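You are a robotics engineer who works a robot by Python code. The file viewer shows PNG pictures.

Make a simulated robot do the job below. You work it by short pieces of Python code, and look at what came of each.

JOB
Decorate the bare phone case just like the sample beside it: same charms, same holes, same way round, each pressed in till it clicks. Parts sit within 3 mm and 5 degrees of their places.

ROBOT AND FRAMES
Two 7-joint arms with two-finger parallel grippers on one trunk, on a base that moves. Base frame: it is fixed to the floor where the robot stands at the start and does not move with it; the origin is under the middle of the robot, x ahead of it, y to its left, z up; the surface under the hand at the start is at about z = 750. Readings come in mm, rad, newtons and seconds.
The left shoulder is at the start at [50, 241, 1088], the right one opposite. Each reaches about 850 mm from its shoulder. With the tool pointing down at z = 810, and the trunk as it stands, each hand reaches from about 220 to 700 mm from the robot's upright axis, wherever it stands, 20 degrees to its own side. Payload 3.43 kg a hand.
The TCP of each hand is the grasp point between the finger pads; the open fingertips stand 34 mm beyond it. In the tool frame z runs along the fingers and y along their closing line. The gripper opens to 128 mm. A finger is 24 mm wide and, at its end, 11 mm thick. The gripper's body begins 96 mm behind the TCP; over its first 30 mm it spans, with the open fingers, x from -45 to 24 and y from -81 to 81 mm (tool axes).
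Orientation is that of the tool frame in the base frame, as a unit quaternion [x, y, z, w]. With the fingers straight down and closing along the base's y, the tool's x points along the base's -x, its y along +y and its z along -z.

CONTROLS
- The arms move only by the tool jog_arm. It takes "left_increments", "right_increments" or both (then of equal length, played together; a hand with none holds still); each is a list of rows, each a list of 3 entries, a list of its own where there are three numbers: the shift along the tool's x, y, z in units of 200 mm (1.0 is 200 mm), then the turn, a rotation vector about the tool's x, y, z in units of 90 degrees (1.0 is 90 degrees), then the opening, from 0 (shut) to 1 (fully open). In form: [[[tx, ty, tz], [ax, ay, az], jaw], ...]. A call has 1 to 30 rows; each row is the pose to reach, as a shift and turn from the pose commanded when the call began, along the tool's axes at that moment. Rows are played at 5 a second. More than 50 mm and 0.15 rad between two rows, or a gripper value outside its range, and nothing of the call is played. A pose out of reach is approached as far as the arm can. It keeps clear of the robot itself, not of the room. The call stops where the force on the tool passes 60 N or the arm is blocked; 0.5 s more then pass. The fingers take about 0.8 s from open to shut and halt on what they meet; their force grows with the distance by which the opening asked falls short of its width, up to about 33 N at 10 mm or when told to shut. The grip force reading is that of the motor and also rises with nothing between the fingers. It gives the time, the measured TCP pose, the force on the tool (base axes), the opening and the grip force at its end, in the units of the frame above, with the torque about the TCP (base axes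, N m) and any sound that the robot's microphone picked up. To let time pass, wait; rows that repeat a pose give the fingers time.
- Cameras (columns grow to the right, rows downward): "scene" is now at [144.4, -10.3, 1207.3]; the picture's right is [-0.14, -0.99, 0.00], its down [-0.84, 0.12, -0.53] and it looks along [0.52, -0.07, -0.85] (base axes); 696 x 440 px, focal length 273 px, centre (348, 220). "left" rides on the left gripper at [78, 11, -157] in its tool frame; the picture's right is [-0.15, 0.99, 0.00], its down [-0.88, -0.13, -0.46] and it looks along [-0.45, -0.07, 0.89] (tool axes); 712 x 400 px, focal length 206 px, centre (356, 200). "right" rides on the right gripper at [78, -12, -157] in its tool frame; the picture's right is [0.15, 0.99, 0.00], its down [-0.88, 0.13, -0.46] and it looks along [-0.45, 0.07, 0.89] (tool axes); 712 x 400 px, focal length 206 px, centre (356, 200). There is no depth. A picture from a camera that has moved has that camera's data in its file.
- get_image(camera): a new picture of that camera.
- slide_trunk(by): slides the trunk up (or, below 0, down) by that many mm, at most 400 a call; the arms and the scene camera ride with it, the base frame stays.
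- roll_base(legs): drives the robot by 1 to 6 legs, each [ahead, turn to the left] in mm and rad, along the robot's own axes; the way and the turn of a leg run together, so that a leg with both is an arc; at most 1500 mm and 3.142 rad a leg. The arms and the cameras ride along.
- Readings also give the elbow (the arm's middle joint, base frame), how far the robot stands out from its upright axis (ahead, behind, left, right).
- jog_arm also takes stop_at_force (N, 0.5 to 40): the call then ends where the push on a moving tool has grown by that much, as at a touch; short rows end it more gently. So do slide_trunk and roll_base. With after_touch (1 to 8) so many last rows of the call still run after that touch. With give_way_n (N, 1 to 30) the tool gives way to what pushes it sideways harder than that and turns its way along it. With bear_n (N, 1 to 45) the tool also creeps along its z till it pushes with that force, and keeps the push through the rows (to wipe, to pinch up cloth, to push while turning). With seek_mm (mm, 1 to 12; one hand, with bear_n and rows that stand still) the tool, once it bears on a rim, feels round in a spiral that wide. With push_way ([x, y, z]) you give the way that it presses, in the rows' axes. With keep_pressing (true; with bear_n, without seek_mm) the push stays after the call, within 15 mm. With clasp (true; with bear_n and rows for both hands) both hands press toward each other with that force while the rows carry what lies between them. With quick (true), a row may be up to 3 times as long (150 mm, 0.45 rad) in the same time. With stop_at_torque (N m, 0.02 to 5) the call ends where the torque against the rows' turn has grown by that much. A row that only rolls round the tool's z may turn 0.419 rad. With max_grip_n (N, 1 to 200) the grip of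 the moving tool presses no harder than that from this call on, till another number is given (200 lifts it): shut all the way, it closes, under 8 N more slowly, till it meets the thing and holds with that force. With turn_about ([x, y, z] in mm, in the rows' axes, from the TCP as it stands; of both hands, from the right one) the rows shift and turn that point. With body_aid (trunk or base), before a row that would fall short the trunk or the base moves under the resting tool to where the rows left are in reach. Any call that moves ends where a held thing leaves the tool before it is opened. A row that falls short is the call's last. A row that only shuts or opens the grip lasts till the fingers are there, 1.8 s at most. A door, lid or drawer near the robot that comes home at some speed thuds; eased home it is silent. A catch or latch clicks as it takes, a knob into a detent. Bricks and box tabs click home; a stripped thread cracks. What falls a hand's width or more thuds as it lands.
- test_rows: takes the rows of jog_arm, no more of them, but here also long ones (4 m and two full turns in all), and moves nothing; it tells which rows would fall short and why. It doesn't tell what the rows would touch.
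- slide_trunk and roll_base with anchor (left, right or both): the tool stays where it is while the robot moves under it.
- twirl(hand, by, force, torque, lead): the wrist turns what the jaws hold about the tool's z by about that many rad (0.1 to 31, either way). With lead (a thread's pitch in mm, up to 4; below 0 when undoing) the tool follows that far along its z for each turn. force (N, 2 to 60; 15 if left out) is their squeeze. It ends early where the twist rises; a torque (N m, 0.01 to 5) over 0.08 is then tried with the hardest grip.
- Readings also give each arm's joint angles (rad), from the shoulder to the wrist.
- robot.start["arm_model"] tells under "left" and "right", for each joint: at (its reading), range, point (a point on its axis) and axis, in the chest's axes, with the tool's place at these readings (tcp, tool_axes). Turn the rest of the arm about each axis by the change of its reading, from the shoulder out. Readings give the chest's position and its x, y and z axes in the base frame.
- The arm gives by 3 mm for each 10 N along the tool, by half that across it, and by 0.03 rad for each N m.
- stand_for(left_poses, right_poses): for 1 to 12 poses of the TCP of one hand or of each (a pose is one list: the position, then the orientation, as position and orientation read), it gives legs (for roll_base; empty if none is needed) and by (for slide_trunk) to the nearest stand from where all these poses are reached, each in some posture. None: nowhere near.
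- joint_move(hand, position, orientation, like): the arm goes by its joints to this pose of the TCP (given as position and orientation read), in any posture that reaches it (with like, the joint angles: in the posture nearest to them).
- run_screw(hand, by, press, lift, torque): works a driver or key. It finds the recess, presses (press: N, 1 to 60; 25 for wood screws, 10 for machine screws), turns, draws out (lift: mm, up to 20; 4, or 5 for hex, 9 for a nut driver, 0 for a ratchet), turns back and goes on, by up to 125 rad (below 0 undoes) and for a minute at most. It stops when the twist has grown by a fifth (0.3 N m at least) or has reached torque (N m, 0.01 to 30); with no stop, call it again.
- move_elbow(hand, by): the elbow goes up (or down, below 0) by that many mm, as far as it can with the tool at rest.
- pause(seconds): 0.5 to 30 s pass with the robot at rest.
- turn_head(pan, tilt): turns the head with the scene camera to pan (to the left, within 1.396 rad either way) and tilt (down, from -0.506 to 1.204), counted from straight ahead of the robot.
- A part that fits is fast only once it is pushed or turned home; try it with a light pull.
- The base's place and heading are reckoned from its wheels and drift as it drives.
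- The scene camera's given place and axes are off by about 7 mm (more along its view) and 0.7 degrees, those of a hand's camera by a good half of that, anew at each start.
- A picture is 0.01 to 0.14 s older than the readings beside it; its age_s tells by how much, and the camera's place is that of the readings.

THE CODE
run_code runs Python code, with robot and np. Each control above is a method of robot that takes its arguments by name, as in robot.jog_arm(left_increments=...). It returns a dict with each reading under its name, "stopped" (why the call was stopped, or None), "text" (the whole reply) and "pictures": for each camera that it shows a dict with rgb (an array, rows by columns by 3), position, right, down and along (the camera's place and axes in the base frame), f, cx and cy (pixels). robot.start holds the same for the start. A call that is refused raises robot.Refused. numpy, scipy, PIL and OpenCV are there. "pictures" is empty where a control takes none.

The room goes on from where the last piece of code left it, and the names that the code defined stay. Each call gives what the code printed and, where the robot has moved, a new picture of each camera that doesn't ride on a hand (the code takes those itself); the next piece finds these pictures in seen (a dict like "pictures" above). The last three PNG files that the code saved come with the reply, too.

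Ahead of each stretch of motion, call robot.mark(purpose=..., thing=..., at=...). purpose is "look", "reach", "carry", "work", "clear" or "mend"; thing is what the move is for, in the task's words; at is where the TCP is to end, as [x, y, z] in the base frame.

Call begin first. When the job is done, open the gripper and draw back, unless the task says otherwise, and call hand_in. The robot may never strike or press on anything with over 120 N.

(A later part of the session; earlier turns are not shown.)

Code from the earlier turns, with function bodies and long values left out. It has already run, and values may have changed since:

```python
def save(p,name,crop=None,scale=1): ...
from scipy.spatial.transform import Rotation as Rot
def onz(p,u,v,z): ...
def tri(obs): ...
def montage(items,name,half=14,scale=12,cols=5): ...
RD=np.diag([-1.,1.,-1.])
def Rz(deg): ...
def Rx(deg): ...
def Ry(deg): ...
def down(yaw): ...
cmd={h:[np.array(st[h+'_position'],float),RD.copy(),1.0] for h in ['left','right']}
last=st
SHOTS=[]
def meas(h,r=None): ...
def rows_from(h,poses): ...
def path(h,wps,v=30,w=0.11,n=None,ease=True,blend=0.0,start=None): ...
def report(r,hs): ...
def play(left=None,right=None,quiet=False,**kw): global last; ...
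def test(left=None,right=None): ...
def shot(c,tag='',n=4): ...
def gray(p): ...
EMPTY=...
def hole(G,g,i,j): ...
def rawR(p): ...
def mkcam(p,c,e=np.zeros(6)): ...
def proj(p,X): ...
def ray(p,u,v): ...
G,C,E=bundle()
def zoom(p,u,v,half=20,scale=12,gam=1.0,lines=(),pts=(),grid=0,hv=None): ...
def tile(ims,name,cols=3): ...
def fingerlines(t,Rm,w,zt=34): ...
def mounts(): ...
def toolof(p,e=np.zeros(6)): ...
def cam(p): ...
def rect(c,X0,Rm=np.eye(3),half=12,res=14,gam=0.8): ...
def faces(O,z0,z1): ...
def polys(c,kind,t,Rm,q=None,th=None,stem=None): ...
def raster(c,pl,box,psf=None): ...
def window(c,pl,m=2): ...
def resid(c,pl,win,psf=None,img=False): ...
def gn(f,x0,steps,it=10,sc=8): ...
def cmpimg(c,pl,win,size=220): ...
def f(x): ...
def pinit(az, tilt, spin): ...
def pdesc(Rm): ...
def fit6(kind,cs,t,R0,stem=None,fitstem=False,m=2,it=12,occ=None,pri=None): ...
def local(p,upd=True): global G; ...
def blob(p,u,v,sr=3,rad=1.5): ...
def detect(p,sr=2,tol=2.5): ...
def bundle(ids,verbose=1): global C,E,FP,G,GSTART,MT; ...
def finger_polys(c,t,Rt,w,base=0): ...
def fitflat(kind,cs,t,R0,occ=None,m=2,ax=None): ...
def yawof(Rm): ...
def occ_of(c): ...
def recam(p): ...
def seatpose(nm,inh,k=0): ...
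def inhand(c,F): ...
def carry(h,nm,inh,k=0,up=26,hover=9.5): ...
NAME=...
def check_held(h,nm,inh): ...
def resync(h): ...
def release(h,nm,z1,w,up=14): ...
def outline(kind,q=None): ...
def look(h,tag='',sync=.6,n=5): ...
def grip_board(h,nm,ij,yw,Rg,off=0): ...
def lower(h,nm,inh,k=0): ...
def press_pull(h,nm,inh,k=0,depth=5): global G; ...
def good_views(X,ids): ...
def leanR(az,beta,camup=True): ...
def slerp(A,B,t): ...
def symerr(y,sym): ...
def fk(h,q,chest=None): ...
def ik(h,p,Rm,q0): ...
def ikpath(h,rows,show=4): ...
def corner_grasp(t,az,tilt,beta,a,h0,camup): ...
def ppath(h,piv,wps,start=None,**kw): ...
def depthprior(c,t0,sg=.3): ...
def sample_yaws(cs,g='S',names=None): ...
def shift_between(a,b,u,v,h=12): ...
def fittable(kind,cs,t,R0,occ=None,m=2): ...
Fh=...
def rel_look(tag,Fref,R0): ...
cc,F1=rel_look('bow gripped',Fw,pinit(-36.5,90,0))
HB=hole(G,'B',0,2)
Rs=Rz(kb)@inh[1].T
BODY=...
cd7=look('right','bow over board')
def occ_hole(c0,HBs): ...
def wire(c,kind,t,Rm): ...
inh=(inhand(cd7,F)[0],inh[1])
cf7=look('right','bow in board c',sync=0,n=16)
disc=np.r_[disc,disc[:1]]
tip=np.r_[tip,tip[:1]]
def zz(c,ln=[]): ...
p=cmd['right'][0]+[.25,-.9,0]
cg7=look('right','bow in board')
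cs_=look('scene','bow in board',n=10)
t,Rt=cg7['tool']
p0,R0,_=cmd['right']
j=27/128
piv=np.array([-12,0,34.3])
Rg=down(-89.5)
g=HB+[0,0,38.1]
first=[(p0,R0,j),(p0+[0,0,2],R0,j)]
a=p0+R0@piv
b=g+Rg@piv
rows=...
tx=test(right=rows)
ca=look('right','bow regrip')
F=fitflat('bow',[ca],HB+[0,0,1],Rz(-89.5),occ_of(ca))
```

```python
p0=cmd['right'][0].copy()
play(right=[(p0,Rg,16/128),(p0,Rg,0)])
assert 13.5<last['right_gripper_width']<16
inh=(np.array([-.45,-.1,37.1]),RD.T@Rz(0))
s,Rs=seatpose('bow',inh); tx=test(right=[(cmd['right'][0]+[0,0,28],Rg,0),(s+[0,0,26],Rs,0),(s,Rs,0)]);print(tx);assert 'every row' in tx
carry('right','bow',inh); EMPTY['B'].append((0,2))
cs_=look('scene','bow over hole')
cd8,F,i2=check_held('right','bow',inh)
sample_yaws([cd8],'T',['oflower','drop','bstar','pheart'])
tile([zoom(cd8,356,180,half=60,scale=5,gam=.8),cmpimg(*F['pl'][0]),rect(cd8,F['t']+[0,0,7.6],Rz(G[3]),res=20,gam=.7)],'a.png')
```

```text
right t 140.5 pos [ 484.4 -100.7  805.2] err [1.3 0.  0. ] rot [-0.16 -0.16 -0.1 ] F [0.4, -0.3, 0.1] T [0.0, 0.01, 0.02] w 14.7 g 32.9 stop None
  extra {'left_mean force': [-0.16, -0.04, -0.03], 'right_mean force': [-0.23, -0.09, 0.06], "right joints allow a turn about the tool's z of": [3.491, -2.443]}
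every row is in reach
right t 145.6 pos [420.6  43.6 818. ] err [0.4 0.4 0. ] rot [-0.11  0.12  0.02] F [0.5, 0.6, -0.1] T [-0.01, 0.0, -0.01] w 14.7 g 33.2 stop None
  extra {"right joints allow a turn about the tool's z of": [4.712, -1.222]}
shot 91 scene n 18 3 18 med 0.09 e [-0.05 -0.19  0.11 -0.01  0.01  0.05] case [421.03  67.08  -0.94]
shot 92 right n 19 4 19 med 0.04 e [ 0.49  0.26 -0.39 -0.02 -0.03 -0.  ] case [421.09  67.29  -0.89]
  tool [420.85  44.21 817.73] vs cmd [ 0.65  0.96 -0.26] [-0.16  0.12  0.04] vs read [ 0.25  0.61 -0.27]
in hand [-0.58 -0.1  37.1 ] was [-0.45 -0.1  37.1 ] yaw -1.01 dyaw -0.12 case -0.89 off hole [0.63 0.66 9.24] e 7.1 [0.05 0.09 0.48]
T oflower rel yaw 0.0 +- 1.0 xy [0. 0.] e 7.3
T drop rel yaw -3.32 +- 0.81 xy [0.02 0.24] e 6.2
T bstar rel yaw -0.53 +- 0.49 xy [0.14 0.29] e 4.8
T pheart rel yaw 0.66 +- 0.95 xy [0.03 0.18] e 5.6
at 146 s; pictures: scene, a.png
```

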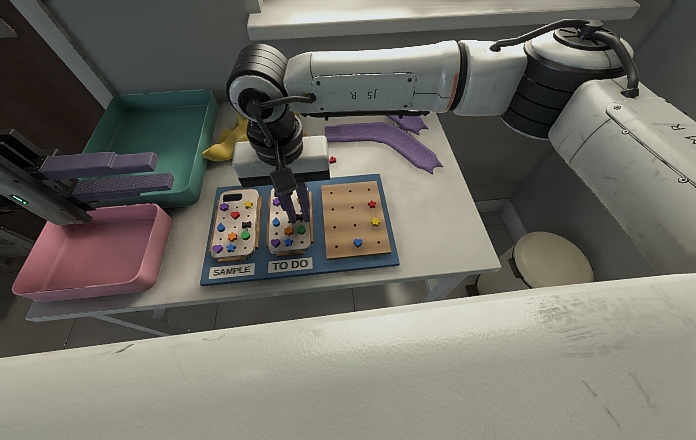

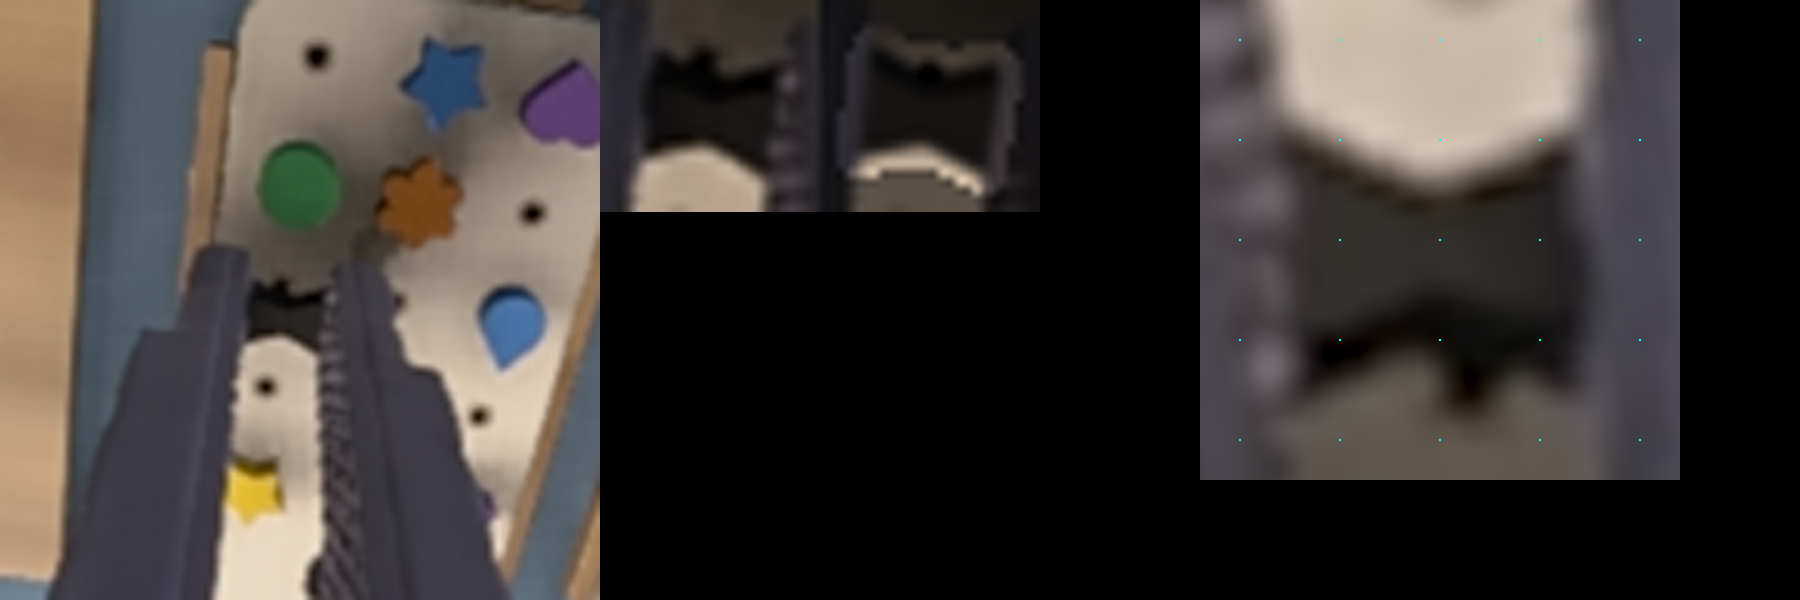

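```python
inh=(i2[0],inh[1])
r,ce8,F,i2=lower('right','bow',inh)
if not r['stopped'] and abs(symerr(yawof(F['R']),180))<2.2:
    ok,z1,c1_=press_pull('right','bow',inh,depth=4.5); print(ok)
```

```text
right t 147.1 pos [420.   43.3 810. ] err [-0.1 -0.1 -0.2] rot [-0.12 -0.11 -0.02] F [-0.4, 0.0, 0.4] T [0.0, -0.02, -0.01] w 14.7 g 32.5 stop None
  extra {"right joints allow a turn about the tool's z of": [4.712, -1.222]}
shot 93 right n 19 4 19 med 0.08 e [ 0.36  0.55 -0.99 -0.06 -0.03  0.02] case [420.43  67.13  -1.15]
  tool [418.76  43.43 810.45] vs cmd [-1.39 -0.02  0.26] [-0.12 -0.04  0.02] vs read [-1.24  0.13  0.45]
in hand [-0.56 -0.13 37.1 ] was [-0.58 -0.1  37.1 ] yaw -0.7 dyaw 0.18 case -1.15 off hole [-0.6   0.03  1.96] e 5.7 [0.05 0.09 0.47]
right t 148.2 pos [420.8  43.1 809.1] err [ 1.5 -0.3  5.1] rot [-0.12 -0.23 -0.02] F [-0.8, -1.4, 10.2] T [-0.07, -0.03, 0.0] w 14.7 g 33.5 stop None
  extra {"right joints allow a turn about the tool's z of": [4.712, -1.222], 'heard': 'snap'}
shot 94 right n 19 4 19 med 0.07 e [-0.69  1.16  0.09 -0.01  0.02  0.02] case [420.31  67.15  -1.  ]
  tool [419.02  43.27 809.04] vs cmd [-0.29 -0.16  5.05] [-0.11 -0.12  0.01] vs read [-1.78  0.17 -0.06]
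HEARD snap z-seat 0.55
right t 149.3 pos [419.   43.3 810.9] err [-0.3 -0.1 -0.7] rot [-0.34  0.   -0.02] F [0.8, -1.0, -1.5] T [-0.1, 0.01, -0.03] w 14.7 g 33.2 stop None
  extra {"right joints allow a turn about the tool's z of": [4.712, -1.222]}
shot 95 right n 19 4 19 med 0.05 e [ 0.94  0.02  0.18  0.   -0.02 -0.03] case [420.81  67.46  -0.89]
  tool [419.36  43.6  810.  ] vs cmd [ 0.04  0.17 -1.64] [-0.3   0.03  0.01] vs read [ 0.36  0.3  -0.9 ]
pull: case px [0.15 0.06 0.1  0.16] others px [0.46 0.51 0.57 0.62 0.64 0.71 0.72 0.68 0.46 1.03 0.59 0.65 0.63 0.84 0.95] rose 0.96
True
at 149 s; pictures: scene
```

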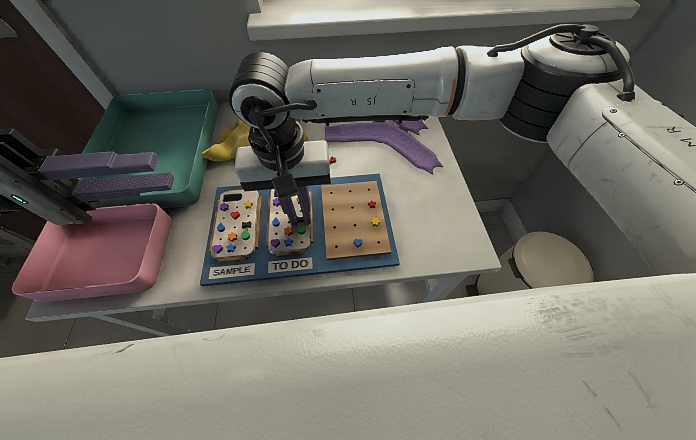

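```python
Rg=down(14.5); g=Fh['t']+[0,0,35.5]
PH=np.array([420,60,925.])
for ps in (0,20,40):
    RR=Rx(90)@down(-90-ps); RL=Rx(-90)@down(ps)
    print(ps,'R',test(right=[(g+[0,0,35],Rg,.1),(g,Rg,.1),(g+[0,0,60],Rg,.1),(PH+[0,-35.5,0],RR,.1)]))
    ikpath('right',path('right',[(g+[0,0,60],Rg,.1),(PH+[0,-35.5,0],RR,.1)]),100)
    lp=path('left',[(PH+[0,37,0],RL,.1)]); ikpath('left',lp,100)
    ikpath('left',lp+path('left',[(hole(G,'T',1,1)+[0,0,37],down(89),.1)],start=lp[-1]),100)
release('right','bow',z1,21)
j=14/128; p0,R0,_=cmd['right']
rows=path('right',[(p0*.25+g*.75+[0,0,32],slerp(R0,Rg,.75),j),(g+[0,0,15],Rg,j)],v=28,blend=1.2)
rows=[(p,Rm,j) for p,Rm,_ in rows]
tx=test(right=rows+[(g,Rg,j)]);print(len(rows),tx);assert 'every row' in tx
robot.mark(purpose='reach',thing=NAME['rheart'],at=g.tolist())
play(right=rows); print(last['right_joint angles'])
cs_=look('scene','over rheart',n=10); ca=look('right','over rheart')
F1=fittable('heart',[ca],Fh['t'],Fh['R'],occ_of(ca)); print((F1['t']-Fh['t']).round(2),Rot.from_matrix(F1['R']@Fh['R'].T).as_rotvec(degrees=True).round(1),F1['e'])
tile([zoom(ca,356,140,half=240,hv=140,scale=3,gam=.8)],'a.png');tile([cmpimg(*F1['pl'][0])],'b.png')
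```

```text
0 R every row is in reach
0 [ 1.5   0.1  -1.6   1.52 -1.64  1.53 -1.7 ] 0.0 elbow [ 359. -251. 1063.] wrist [ 421.   43. 1048.]
34 [ 0.72  0.73 -1.    1.82 -0.7   0.69 -1.44] 0.0 elbow [ 218. -434.  911.] wrist [ 420. -212.  925.]
0 [ 0.21  0.71  0.1   1.7  -0.85  1.56 -2.77] 0.0 elbow [116. 447. 863.] wrist [401. 458. 958.]
6 [ 0.27  0.52 -0.15  1.78 -1.08  1.34 -2.76] 0.0 elbow [141. 392. 831.] wrist [420. 333. 925.]
0 [ 0.21  0.71  0.1   1.7  -0.85  1.56 -2.77] 0.0 elbow [116. 447. 863.] wrist [401. 458. 958.]
31 [ 0.98  0.27 -0.96  1.69 -2.14  2.01 -0.47] 0.0 elbow [308. 308. 927.] wrist [ 444.   67. 1044.]
20 R every row is in reach
0 [ 1.5   0.1  -1.6   1.52 -1.64  1.53 -1.7 ] 0.0 elbow [ 359. -251. 1063.] wrist [ 421.   43. 1048.]
37 [ 0.73  0.73 -1.01  1.82 -0.68  0.68 -1.1 ] 0.0 elbow [ 219. -435.  914.] wrist [ 420. -212.  925.]
0 [ 0.21  0.72  0.1   1.7  -0.85  1.56 -2.75] 0.0 elbow [116. 447. 863.] wrist [401. 458. 958.]
6 [ 0.28  0.57 -0.2   1.78 -1.03  1.29 -2.44] 0.0 elbow [141. 406. 839.] wrist [420. 333. 925.]
0 [ 0.21  0.72  0.1   1.7  -0.85  1.56 -2.75] 0.0 elbow [116. 447. 863.] wrist [401. 458. 958.]
29 [ 0.99  0.27 -0.97  1.69 -2.13  2.   -0.46] 0.0 elbow [308. 309. 929.] wrist [ 444.   67. 1044.]
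40 R every row is in reach
0 [ 1.5   0.1  -1.6   1.52 -1.64  1.53 -1.7 ] 0.0 elbow [ 359. -251. 1063.] wrist [ 421.   43. 1048.]
15 [ 1.56 -0.22 -1.43  0.13 -1.39  1.84 -2.6 ] 1.3 elbow [ 347. -153. 1086.] wrist [ 635.  -68. 1085.]
16 [ 1.55 -0.21 -1.4   0.13 -1.36  1.86 -2.52] 2.9 elbow [ 348. -158. 1083.] wrist [ 638.  -78. 1080.]
17 [ 1.54 -0.19 -1.36  0.13 -1.33  1.89 -2.44] 3.6 elbow [ 350. -163. 1080.] wrist [ 641.  -88. 1075.]
18 [ 1.52 -0.17 -1.33  0.13 -1.29  1.91 -2.36] 3.4 elbow [ 351. -168. 1077.] wrist [ 643.  -98. 1068.]
19 [ 1.51 -0.16 -1.3   0.13 -1.25  1.93 -2.28] 2.1 elbow [ 352. -173. 1073.] wrist [ 645. -108. 1060.]
39 [ 0.71  0.72 -0.97  1.82 -0.72  0.7  -0.72] 0.0 elbow [ 216. -432.  908.] wrist [ 420. -212.  925.]
0 [ 0.21  0.72  0.11  1.7  -0.84  1.57 -2.75] 0.0 elbow [116. 449. 864.] wrist [401. 461. 959.]
8 [ 0.3   0.63 -0.26  1.78 -0.97  1.24 -2.12] 0.0 elbow [142. 420. 850.] wrist [420. 333. 925.]
0 [ 0.21  0.72  0.11  1.7  -0.84  1.57 -2.75] 0.0 elbow [116. 449. 864.] wrist [401. 461. 959.]
29 [ 1.07  0.32 -1.07  1.69 -2.03  1.92 -0.42] 0.0 elbow [316. 322. 950.] wrist [ 444.   67. 1044.]
right t 151.2 pos [419.4  42.1 822.4] err [ 0.1 -1.3 -0.6] rot [-0.23 -0.11 -0.02] F [-0.4, -0.6, 0.7] T [0.0, -0.01, -0.04] w 20.8 g 0.0 stop None
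  extra {"right joints allow a turn about the tool's z of": [4.712, -1.222]}
10 every row is in reach
right t 153.7 pos [590.3 -32.3 808. ] err [-0.8  0.9 -0.2] rot [-0.23 -0.03 -0.02] F [-0.5, -0.5, -0.6] T [0.01, 0.0, 0.02] w 13.9 g 0.0 stop None
  extra {"right joints allow a turn about the tool's z of": [5.585, -0.349]}
[1.491, 0.002, -1.593, 0.754, -1.611, 1.499, -2.641]
shot 96 scene n 22 7 22 med 0.06 e [-0.   -0.1   0.07 -0.02  0.01  0.04] case [420.28  67.19  -1.02]
shot 97 right n 3 0 3 med 0.13 e [-0.95  0.55 -1.07 -0.02  0.    0.06] case [420.28  67.19  -1.02]
  tool [590.19 -32.36 807.72] vs cmd [-0.92  0.86 -0.44] [-0.15  0.19 -0.02] vs read [-0.11 -0.06 -0.28]
[-0.51  0.22  0.  ] [ 0.  -0.   1.9] 8.05984486804622
at 154 s; pictures: scene, a.png, b.png
```

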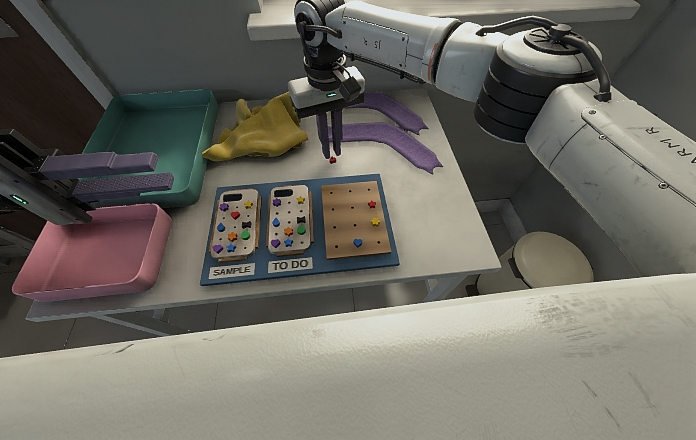

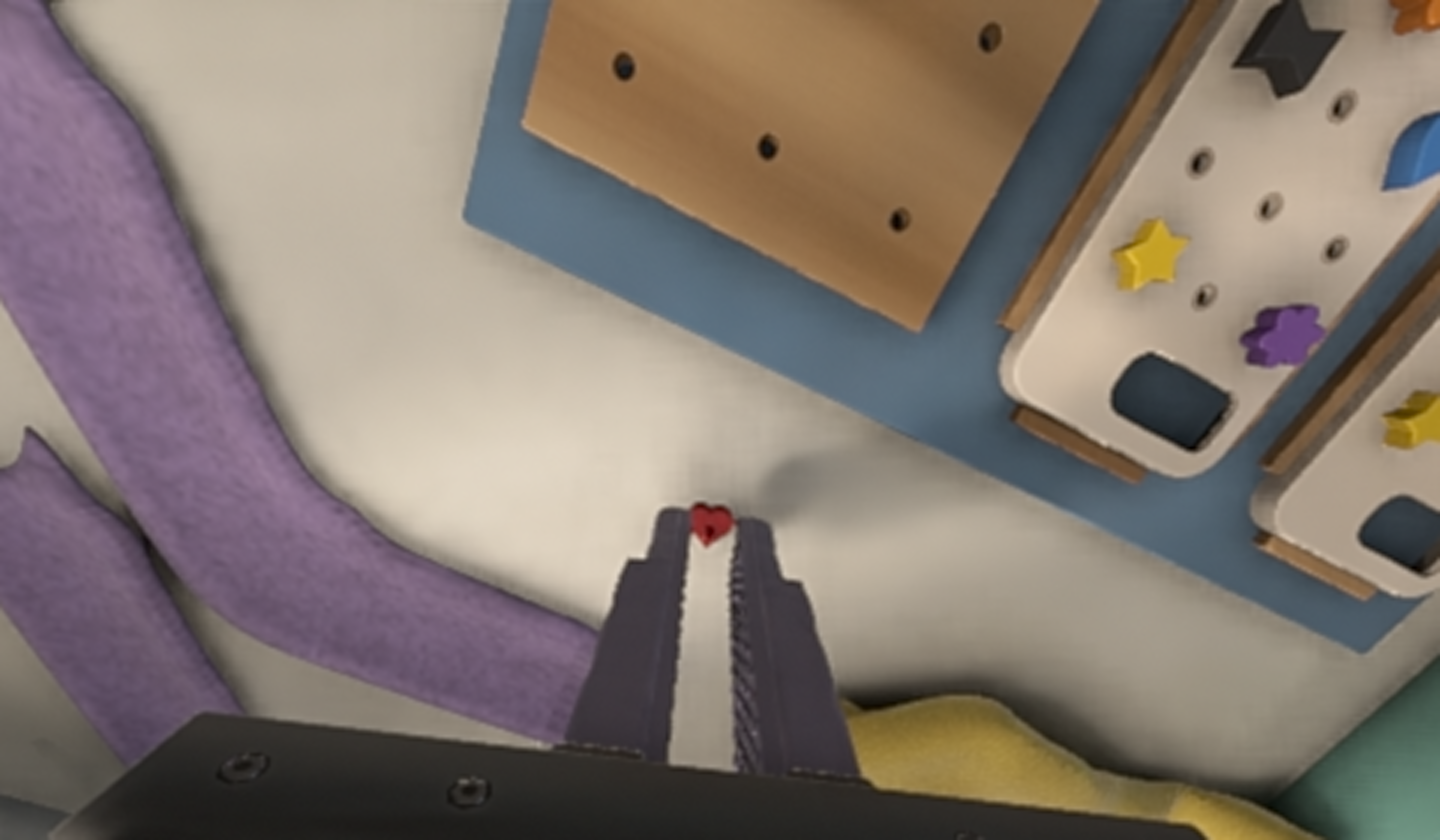

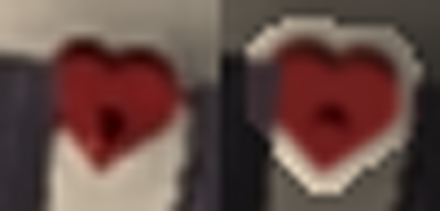

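```python
g=F1['t']+[0,0,35.5]; Rg=down(15)
r=play(right=path('right',[(g,Rg,j)],v=6),stop_at_force=3)
cb=look('right','at rheart'); t,Rt=cb['tool']
F2=fittable('heart',[cb],F1['t'],Fh['R'],lambda c:([],sum(finger_polys(c,t,Rt,last['right_gripper_width']),[]))); print((F2['t']-Fh['t']).round(2),Rot.from_matrix(F2['R']@Fh['R'].T).as_rotvec(degrees=True).round(1),F2['e'],inhand(cb,F2)[0])
tile([zoom(cb,355,185,half=30,scale=10,gam=.6),cmpimg(*F2['pl'][0])],'a.png')
```

```text
right t 155.0 pos [592.4 -33.2 793.9] err [ 1.8 -0.2  0.7] rot [-0.24  0.08 -0.18] F [-0.4, -0.1, 0.5] T [0.03, 0.01, 0.01] w 13.9 g 0.1 stop None
  extra {"right joints allow a turn about the tool's z of": [5.585, -0.349]}
shot 98 right few holes 1
  tool [592.68 -33.32 793.36] vs cmd [ 2.07 -0.32  0.2 ] [-0.13 -0.01 -0.08] vs read [ 0.28 -0.12 -0.54]
[ 0.3  -0.67  0.  ] [-0.  -0.   3.7] 7.54493330250768 [ 1.3535134  -0.14925652 35.69680311]
at 155 s; pictures: scene, a.png
```

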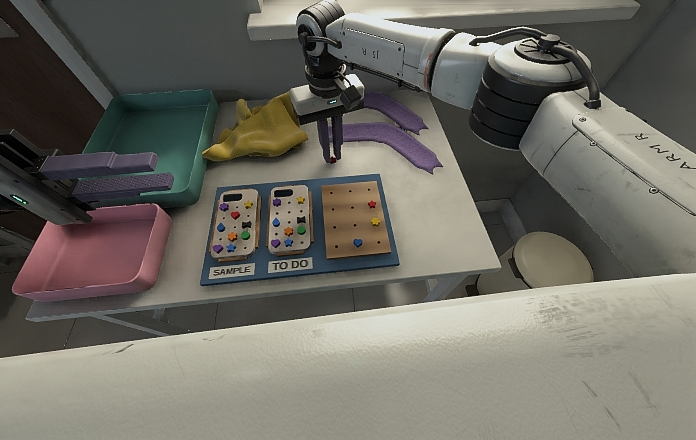

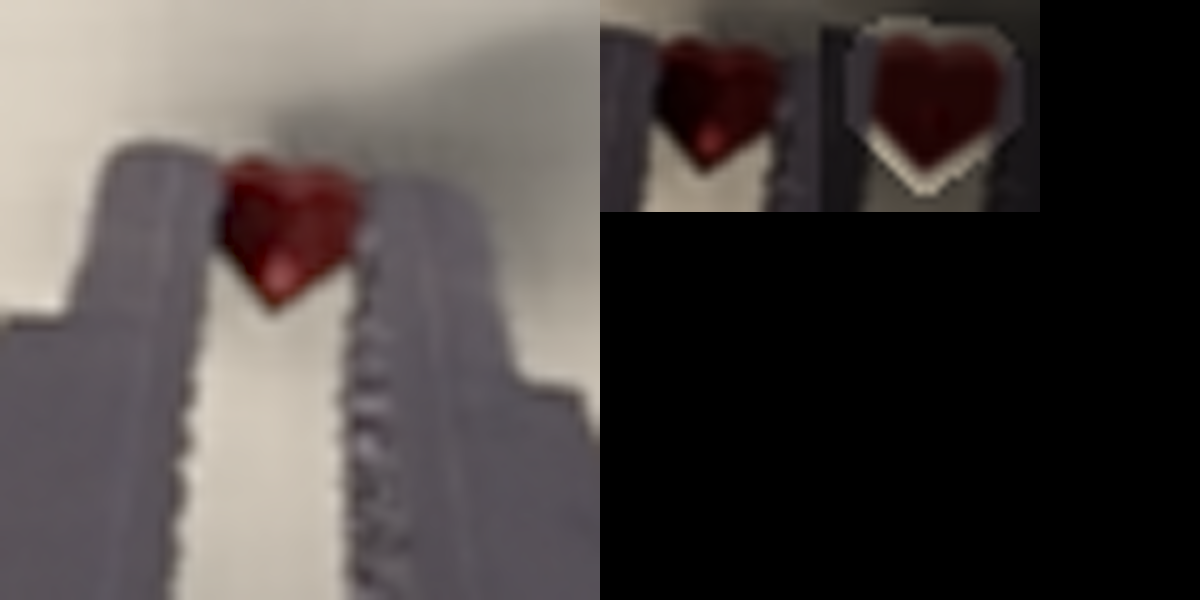

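```python
p0=cmd['right'][0]+[0,0,-.2]
r=play(right=[(p0,Rg,8/128),(p0,Rg,0),(p0,Rg,0)])
cc=look('right','rheart gripped',sync=0); cs_=look('scene','rheart gripped')
tile([zoom(cc,355,185,half=30,scale=10,gam=.6),zoom(cs_,*proj(cs_,Fh['t']),half=15,scale=20,gam=.7)],'a.png')
```

```text
right t 156.4 pos [591.2 -34.  793.3] err [-0.7 -0.8  0.2] rot [-0.13  0.1  -0.18] F [-1.3, -0.1, 0.9] T [0.03, -0.04, 0.03] w 3.1 g 32.7 stop None
  extra {'left_mean force': [0.03, -0.21, 0.1], 'right_mean force': [-0.05, 0.3, 0.25], "right joints allow a turn about the tool's z of": [5.585, -0.349]}
shot 99 right few holes 2
  tool [591.81 -35.15 793.2 ] vs cmd [-0.04 -1.96  0.12] [-0.16  0.02 -0.12] vs read [ 0.61 -1.15 -0.1 ]
shot 100 scene n 22 7 22 med 0.06 e [-0.01 -0.11  0.08 -0.02  0.01  0.04] case [420.27  67.19  -1.02]
at 156 s; pictures: scene, a.png
```

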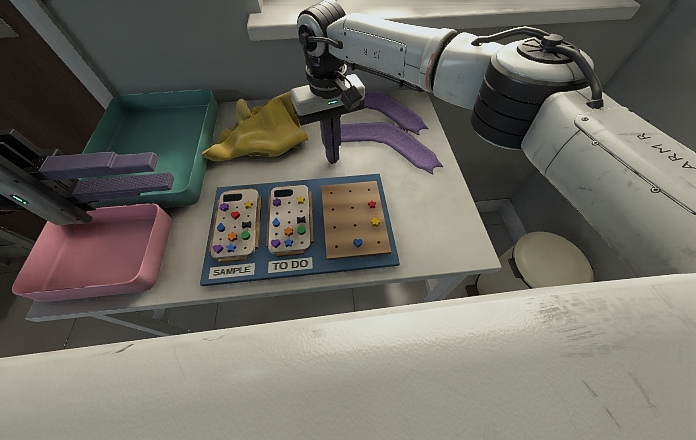

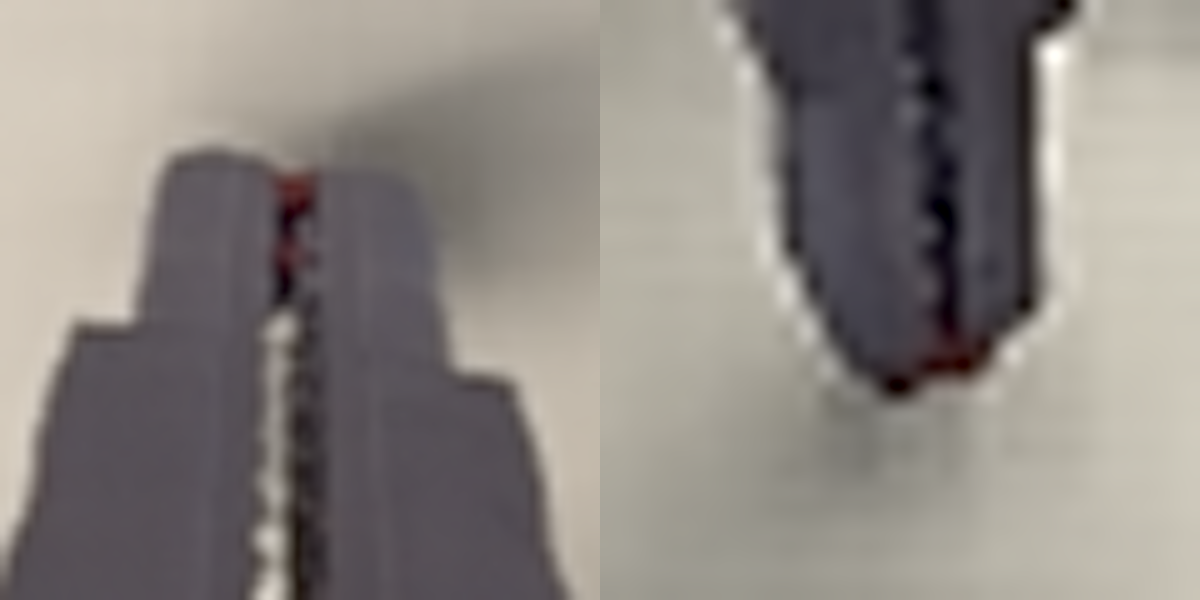

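```python
c0,c1,c2=[cam(SHOTS[i]) for i in (0,1,2)]
print('pink rim',tri([(c0,165,206),(c2,642,177)]),'green rim',tri([(c0,186,196),(c2,597,181)]))
inhR=(np.array([1.0,-.1,35.6]),Rg.T@Rz(1)@Fh['R'])
PH=np.array([420,55,965.]); ps=40
RR=Rx(90)@down(-90-ps); RL=Rx(-90)@down(ps)
print('heart in left',(RL.T@RR@inhR[1]).round(2))
p0,R0,_=cmd['right']; c0_=p0+R0@inhR[0]
first=[(p0+[0,0,4],R0,0),(p0+[-2,0,15],R0,0)]
rr=first+ppath('right',inhR[0],[(c0_+[-70,10,70],slerp(R0,RR,.17),0),(PH,RR,0)],v=32,w=.14,blend=2.0,start=first[-1],n=26)
jl=26/128; preL=PH+[0,36.6+22,0]
ll=[tuple(cmd['left'])]*14+path('left',[(preL,RL,jl)],n=14)
print([int((p+BODY@Rm.T)[:,2].min()) for p,Rm,_ in rr],[int((p+BODY@Rm.T)[:,2].min()) for p,Rm,_ in ll[-14:]])
tx=test(left=ll,right=rr);print(tx);assert 'every row' in tx
ikpath('right',rr,7);ikpath('left',ll,100)
robot.mark(purpose='carry',thing=NAME['rheart'],at=rr[-1][0].tolist())
play(left=ll,right=rr);print(last['left_joint angles'],last['left_elbow'])
cs_=look('scene','handover',n=10); cl_=look('left','handover',sync=0,n=10); cr_=look('right','handover',sync=0,n=10)
tile([zoom(c,*proj(c,PH+[0,10,0]),half=40,scale=6,gam=.7) for c in (cs_,cl_,cr_)],'a.png');save(cl_,'b.png',None,1.5)
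```

```text
pink rim (array([466.78169212, 293.12004082, 809.79087246]), [array([-3.3, -3.7]), array([-4. , -3.9])]) green rim (array([497.71334338, 267.70194889, 782.46360286]), [array([0.3, 0.3]), array([0.4, 0.3])])
heart in left [[-0.01 -1.   -0.  ]
 [-1.    0.01  0.  ]
 [-0.    0.   -1.  ]]
[893, 904, 904, 907, 910, 915, 919, 922, 924, 923, 922, 920, 919, 918, 918, 919, 912, 905, 898, 892, 886, 882, 879, 877, 877, 877, 877, 877] [878, 877, 875, 873, 872, 871, 870, 870, 870, 871, 872, 873, 873, 874]
every row is in reach
0 [ 1.48 -0.   -1.59  0.74 -1.61  1.49 -2.66] 0.0 elbow [ 358. -220. 1058.] wrist [ 592.  -33. 1033.]
7 [ 1.52  0.03 -1.47  0.69 -1.39  1.73 -2.41] 0.0 elbow [ 359. -229. 1073.] wrist [ 608.  -61. 1079.]
14 [ 1.39  0.15 -1.23  0.64 -1.    1.84 -1.78] 0.0 elbow [ 354. -267. 1037.] wrist [ 632. -152. 1041.]
21 [ 1.01  0.61 -1.07  1.46 -0.66  1.16 -0.99] 0.0 elbow [ 279. -402.  955.] wrist [ 516. -219.  975.]
27 [ 0.86  0.79 -1.07  1.89 -0.6   0.63 -0.7 ] 0.0 elbow [ 230. -449.  944.] wrist [ 419. -217.  964.]
0 [ 0.2   0.73  0.12  1.69 -0.84  1.58 -2.77] 0.0 elbow [115. 450. 865.] wrist [400. 466. 960.]
27 [ 0.35  0.69 -0.23  1.82 -0.92  1.24 -2.04] 0.0 elbow [150. 437. 866.] wrist [420. 350. 965.]
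left t 162.3 pos [421.5 114.  963.2] err [ 1.5  0.4 -1.8] rot [ 0.1   0.05 -0.21] F [-0.1, 0.0, -0.5] T [0.01, -0.01, 0.0] w 26.3 g 0.0 stop None
right t 162.3 pos [419.   17.6 964.5] err [-0.4 -1.8  0.3] rot [-0.03 -0.12  0.25] F [-0.1, 0.3, 0.2] T [0.01, 0.0, 0.02] w 3.1 g 33.2 stop None
  extra {"left joints allow a turn about the tool's z of": [1.047, -5.76], "right joints allow a turn about the tool's z of": [5.061, -2.618]}
[0.337, 0.684, -0.223, 1.813, -0.923, 1.25, -2.054] [151.8, 433.7, 869.7]
shot 101 scene n 22 7 22 med 0.09 e [-0.03 -0.14  0.14 -0.01  0.01  0.04] case [420.29  67.2   -0.98]
shot 102 left n 7 1 7 med 0.11 e [-0.75  1.46  0.42 -0.    0.   -0.01] case [420.29  67.2   -0.98]
  tool [419.44 114.58 963.49] vs cmd [-0.56  0.98 -1.51] [ 0.12 -0.12 -0.14] vs read [-2.06  0.58  0.29]
shot 103 right few holes 2
  tool [418.38  18.48 963.45] vs cmd [-1.05 -0.92 -0.72] [ 0.05 -0.01  0.36] vs read [-0.62  0.88 -1.05]
at 162 s; pictures: scene, a.png, b.png
```

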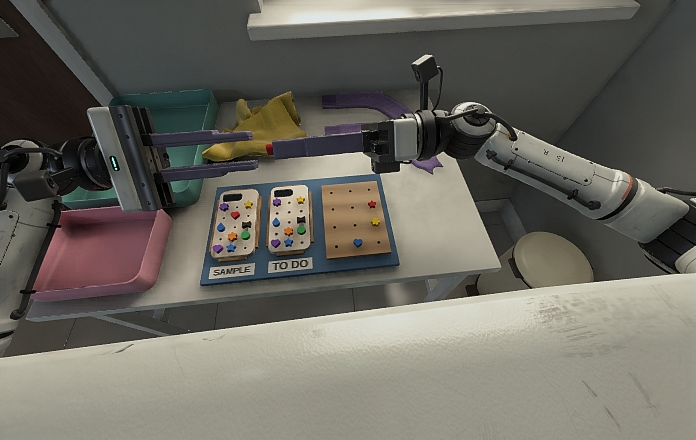

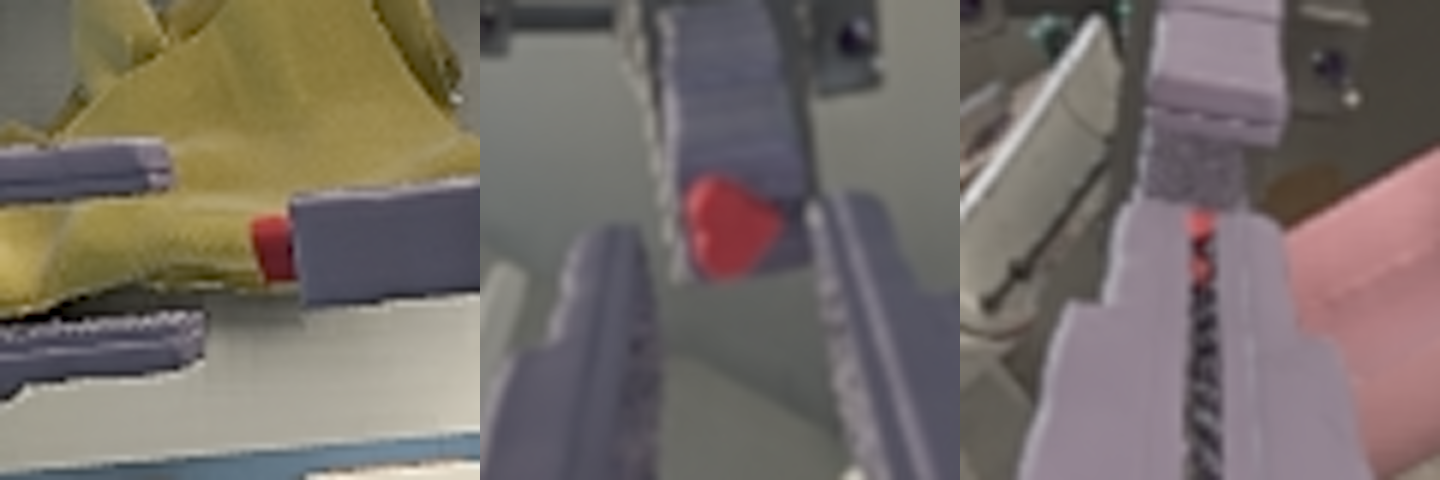

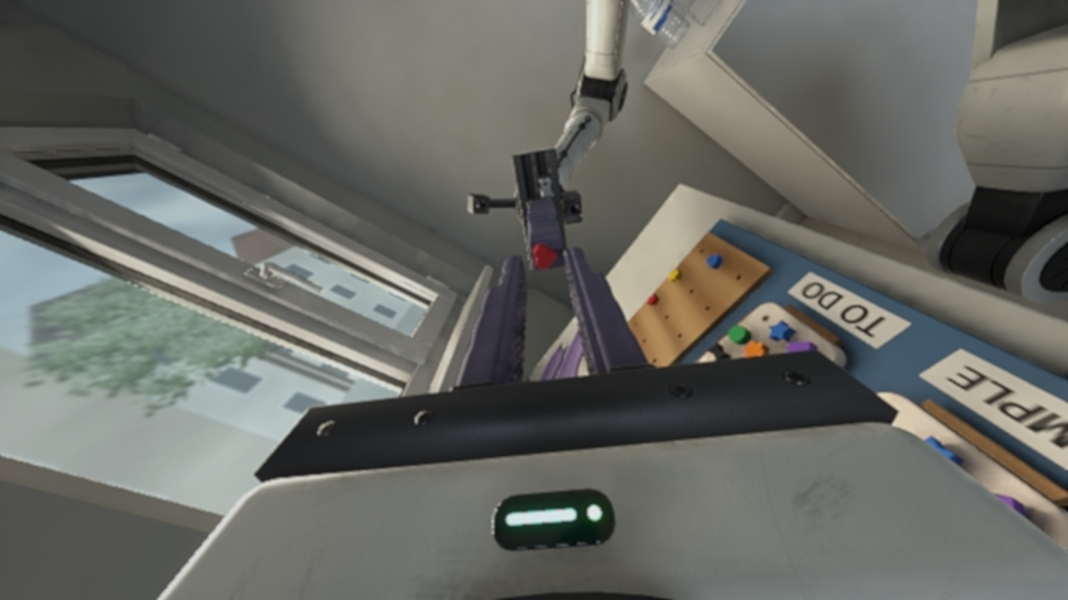

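```python
tL,RtL=cl_['tool']; tR,RtR=cr_['tool']
ims=[]
for c in (cs_,cl_):
    for o in (0,1):
        ln=[proj(c,l) for l in fingerlines(tL,RtL,26.3+1.2)+fingerlines(tR,RtR,3.1+1.2)]+wire(c,'heart',tR+RtR@inhR[0],RtR@inhR[1])[-1:]
        ims.append(zoom(c,*proj(c,PH+[0,12,0]),half=26,scale=12,gam=.7,grid=5,lines=ln if o else []))
tile(ims,'a.png',2)
```

```text
at 162 s; pictures: a.png
```

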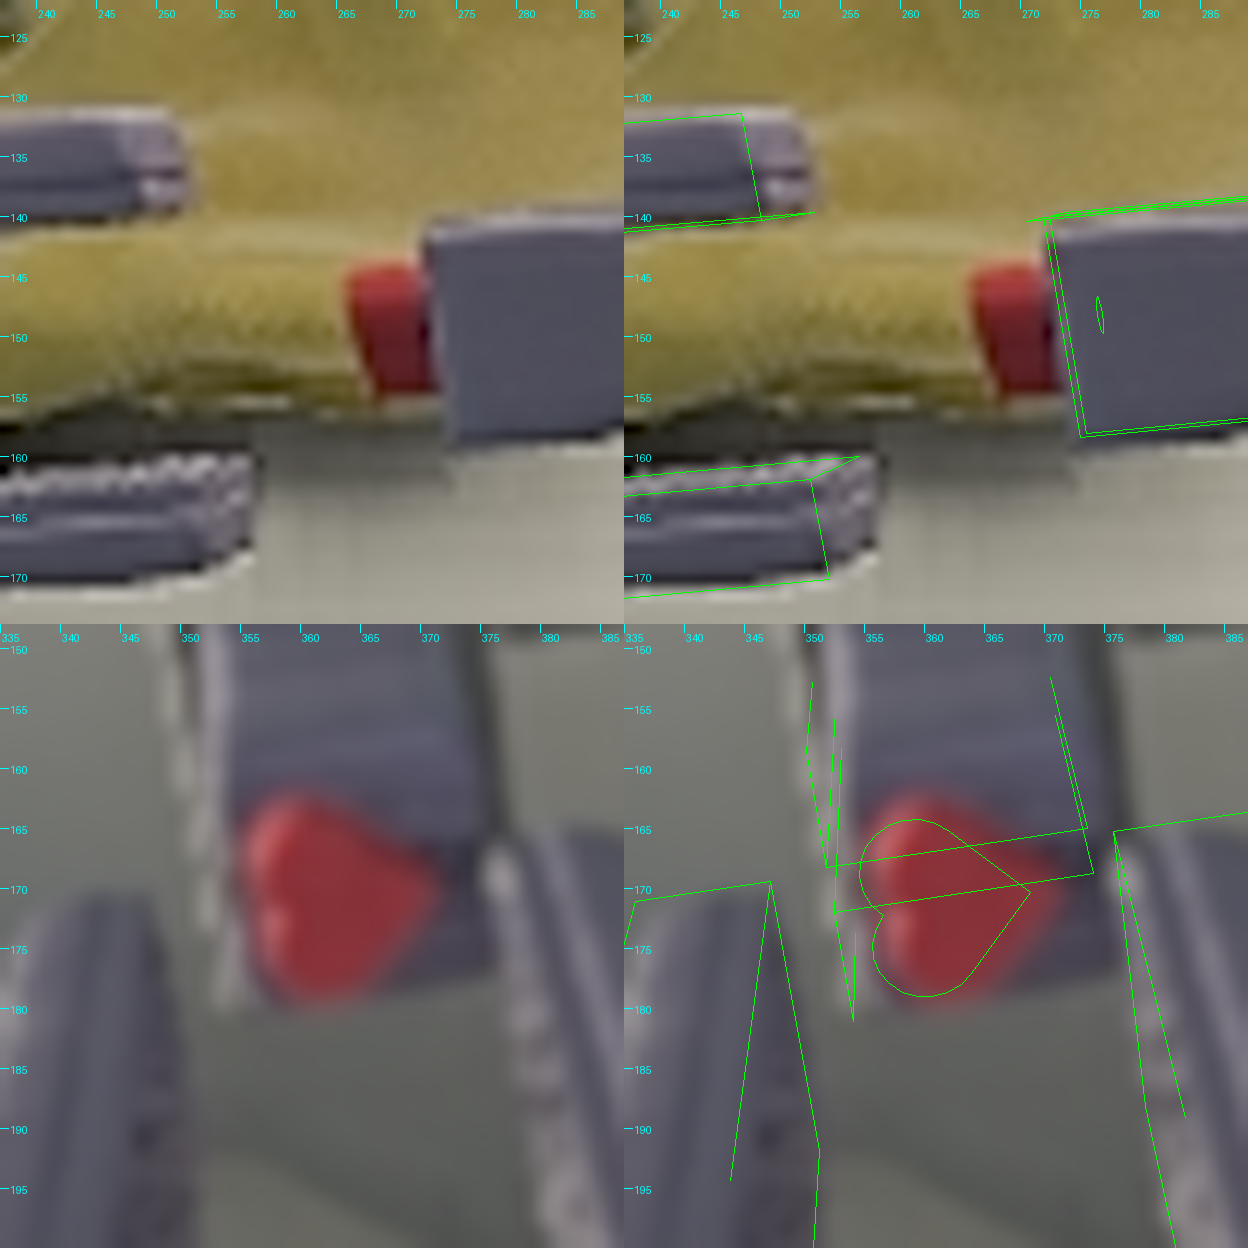

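```python
def occ2(tL,RtL,wL,tR,RtR):
    def f(c):
        b,fr=finger_polys(c,tL,RtL,wL); return b,fr
    return f
F=fitflat('heart',[cl_],tR+RtR@inhR[0]+RtL@[0,1.2,0],RtR@inhR[1],occ_of(cl_)); ih=inhand(cl_,F); print(F['x'].round(2),ih[0].round(2),F['e'],F['sd'].round(2))
print('left on cam check',proj(cl_,tL+RtL@[11.5,13.75,34]),proj(cl_,tL+RtL@[11.5,-13.75,34]))
g=cmd['left'][0]+RL@[ih[0][0],ih[0][1]-.3,24.0]; print(g-cmd['left'][0])
robot.mark(purpose='reach',thing=NAME['rheart'],at=g.tolist())
r=play(left=path('left',[(g,RL,jl)],v=6),stop_at_force=3)
cs2=look('scene','handover2',n=10); cl2=look('left','handover2',sync=0,n=10); cr2=look('right','handover2',sync=0,n=10)
tL,RtL=cl2['tool']
F=fitflat('heart',[cl2],tL+RtL@[0,.3,36.6],RtR@inhR[1],occ_of(cl2)); ih=inhand(cl2,F); print(F['x'].round(2),ih[0].round(2),F['e'],F['sd'].round(2))
tile([zoom(c,*proj(c,PH+[0,3,0]),half=22,scale=11,gam=.7,grid=5) for c in (cs2,cl2,cr2)],'a.png')
```

```text
[-0.64  0.76 -0.23] [ 0.3  1.5 60.5] 4.613703488706703 [0.12 0.12 1.44]
left on cam check [375.86733994 165.81575767] [347.2899513  169.97849745]
[ -0.99926775 -24.          -0.73081686]
left t 164.1 pos [419.5  90.  964. ] err [ 0.5  0.4 -0.3] rot [ 0.05 -0.05 -0.1 ] F [-0.8, -1.1, 0.6] T [0.03, 0.03, -0.01] w 26.3 g 0.1 stop None
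  extra {"left joints allow a turn about the tool's z of": [1.047, -6.283]}
shot 104 scene n 22 7 22 med 0.08 e [-0.03 -0.12  0.17 -0.02  0.01  0.04] case [420.3   67.18  -0.99]
shot 105 left n 7 1 7 med 0.09 e [-0.12  0.88  0.22 -0.03 -0.02  0.02] case [420.3   67.18  -0.99]
  tool [418.92  90.79 963.19] vs cmd [-0.08  1.19 -1.08] [ 0.21 -0.17 -0.2 ] vs read [-0.58  0.79 -0.81]
shot 106 right few holes 2
  tool [418.35  18.63 963.61] vs cmd [-1.09 -0.77 -0.56] [ 0.05 -0.09  0.45] vs read [-0.75  0.93 -1.09]
[-0.21 -0.23 -2.72] [ 0.23  0.51 36.6 ] 4.987694232708961 [0.13 0.16 1.59]
at 164 s; pictures: scene, a.png
```

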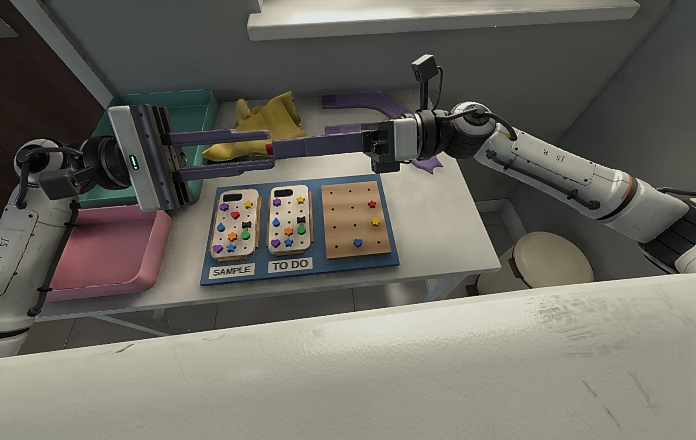

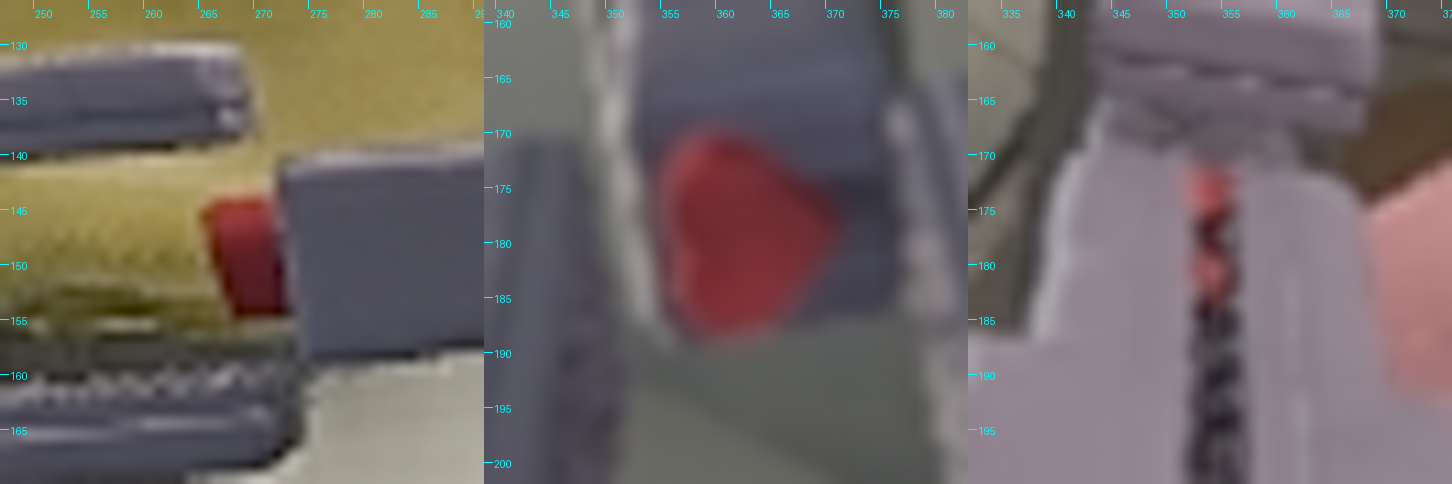

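```python
g=cmd['left'][0]+RL@[0,.2,.7]
r=play(left=[(g,RL,20/128),(g,RL,13/128),(g,RL,0)])
print(last['right_contact_force'],last['right_gripper_width'])
cs2=look('scene','handover3',n=8); cl2=look('left','handover3',sync=0,n=8)
tile([zoom(c,*proj(c,PH+[0,3,0]),half=22,scale=13,gam=.7,grid=5) for c in (cs2,cl2)],'a.png')
```

```text
left t 165.8 pos [421.   89.  963.4] err [ 2.1  0.1 -0.7] rot [ 0.12  0.02 -0.39] F [-0.5, 0.3, -0.8] T [-0.03, 0.01, -0.07] w 14.1 g 31.6 stop None
  extra {'left_mean force': [0.16, -0.28, 0.23], 'right_mean force': [0.04, -0.06, -0.12], "left joints allow a turn about the tool's z of": [1.047, -6.283]}
[0.0, 0.2, 0.4] 3.1
shot 107 scene n 22 7 22 med 0.09 e [-0.01 -0.13  0.14 -0.01  0.01  0.04] case [420.29  67.19  -0.98]
shot 108 left n 7 1 7 med 0.1 e [-0.29  0.38  0.71 -0.04 -0.01 -0.08] case [420.29  67.19  -0.98]
  tool [419.62  90.84 962.15] vs cmd [ 0.75  1.94 -1.96] [ 0.19 -0.09 -0.23] vs read [-1.38  1.84 -1.25]
at 166 s; pictures: scene, a.png
```

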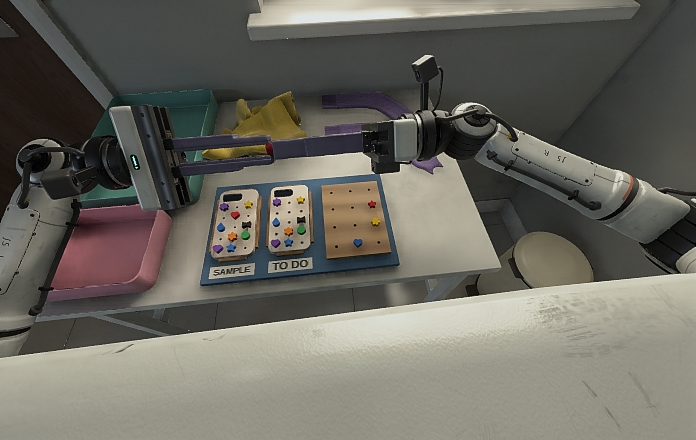

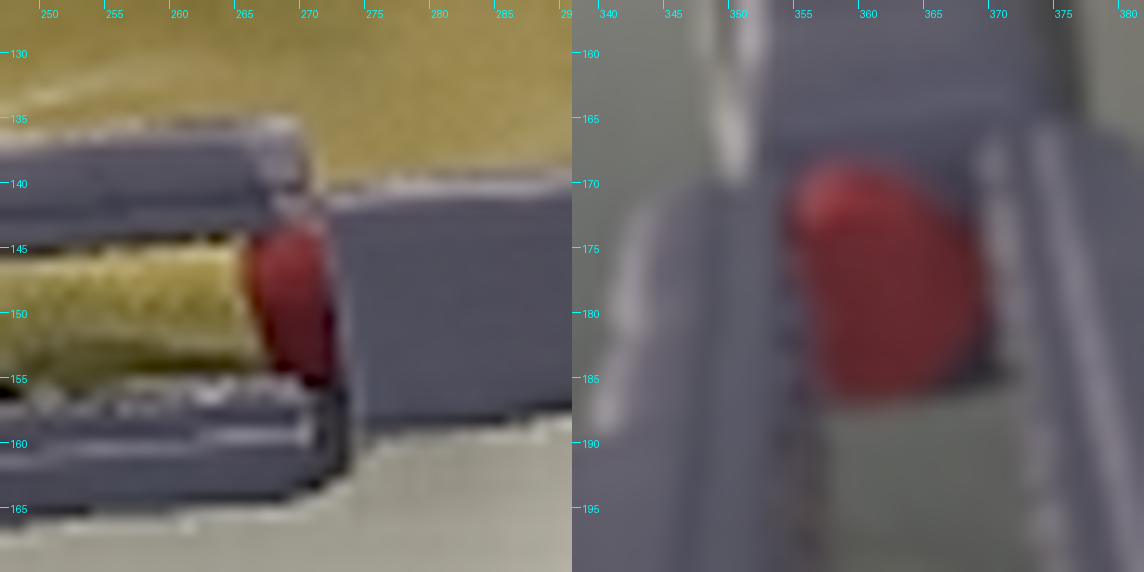

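```python
print('cabinet foot',onz(c1,235,80,0).round())
p0,R0,_=cmd['right']; j=30/128
first=[(p0,R0,16/128),(p0+[0,-3,0],R0,20/128)]
rows=first+path('right',[(p0+[30,-165,10],R0,.5)],v=30,start=first[-1])
tx=test(right=rows);print(tx);assert 'every row' in tx
ikpath('right',rows,100)
assert onz(c1,235,80,0)[1]<-640
robot.mark(purpose='clear',thing=NAME['rheart'],at=rows[-1][0].tolist())
play(right=rows); print(last['left_gripper_width'],last['stands out'])
cs3=look('scene','heart in left',n=10); cl3=look('left','heart in left',sync=0,n=10); cr3=look('right','heart in left',sync=0,n=10)
tL,RtL=cl3['tool']
tile([zoom(c,*proj(c,PH+[0,3,0]),half=20,scale=12,gam=.7,grid=5) for c in (cs3,cl3,cr3)],'a.png')
```

```text
cabinet foot [  52. -499.    0.]
every row is in reach
0 [ 0.83  0.78 -1.03  1.89 -0.65  0.65 -0.67] 0.0 elbow [ 227. -446.  937.] wrist [ 419. -217.  964.]
9 [ 0.74  1.04 -0.81  1.67 -0.4   1.1  -0.83] 0.0 elbow [ 173. -500.  970.] wrist [ 449. -382.  974.]
Traceback (most recent call last):
  File "code78", line 8, in <module>
    assert onz(c1,235,80,0)[1]<-640
           ^^^^^^^^^^^^^^^^^^^^^^^^
AssertionError
at 166 s; pictures: scene
```

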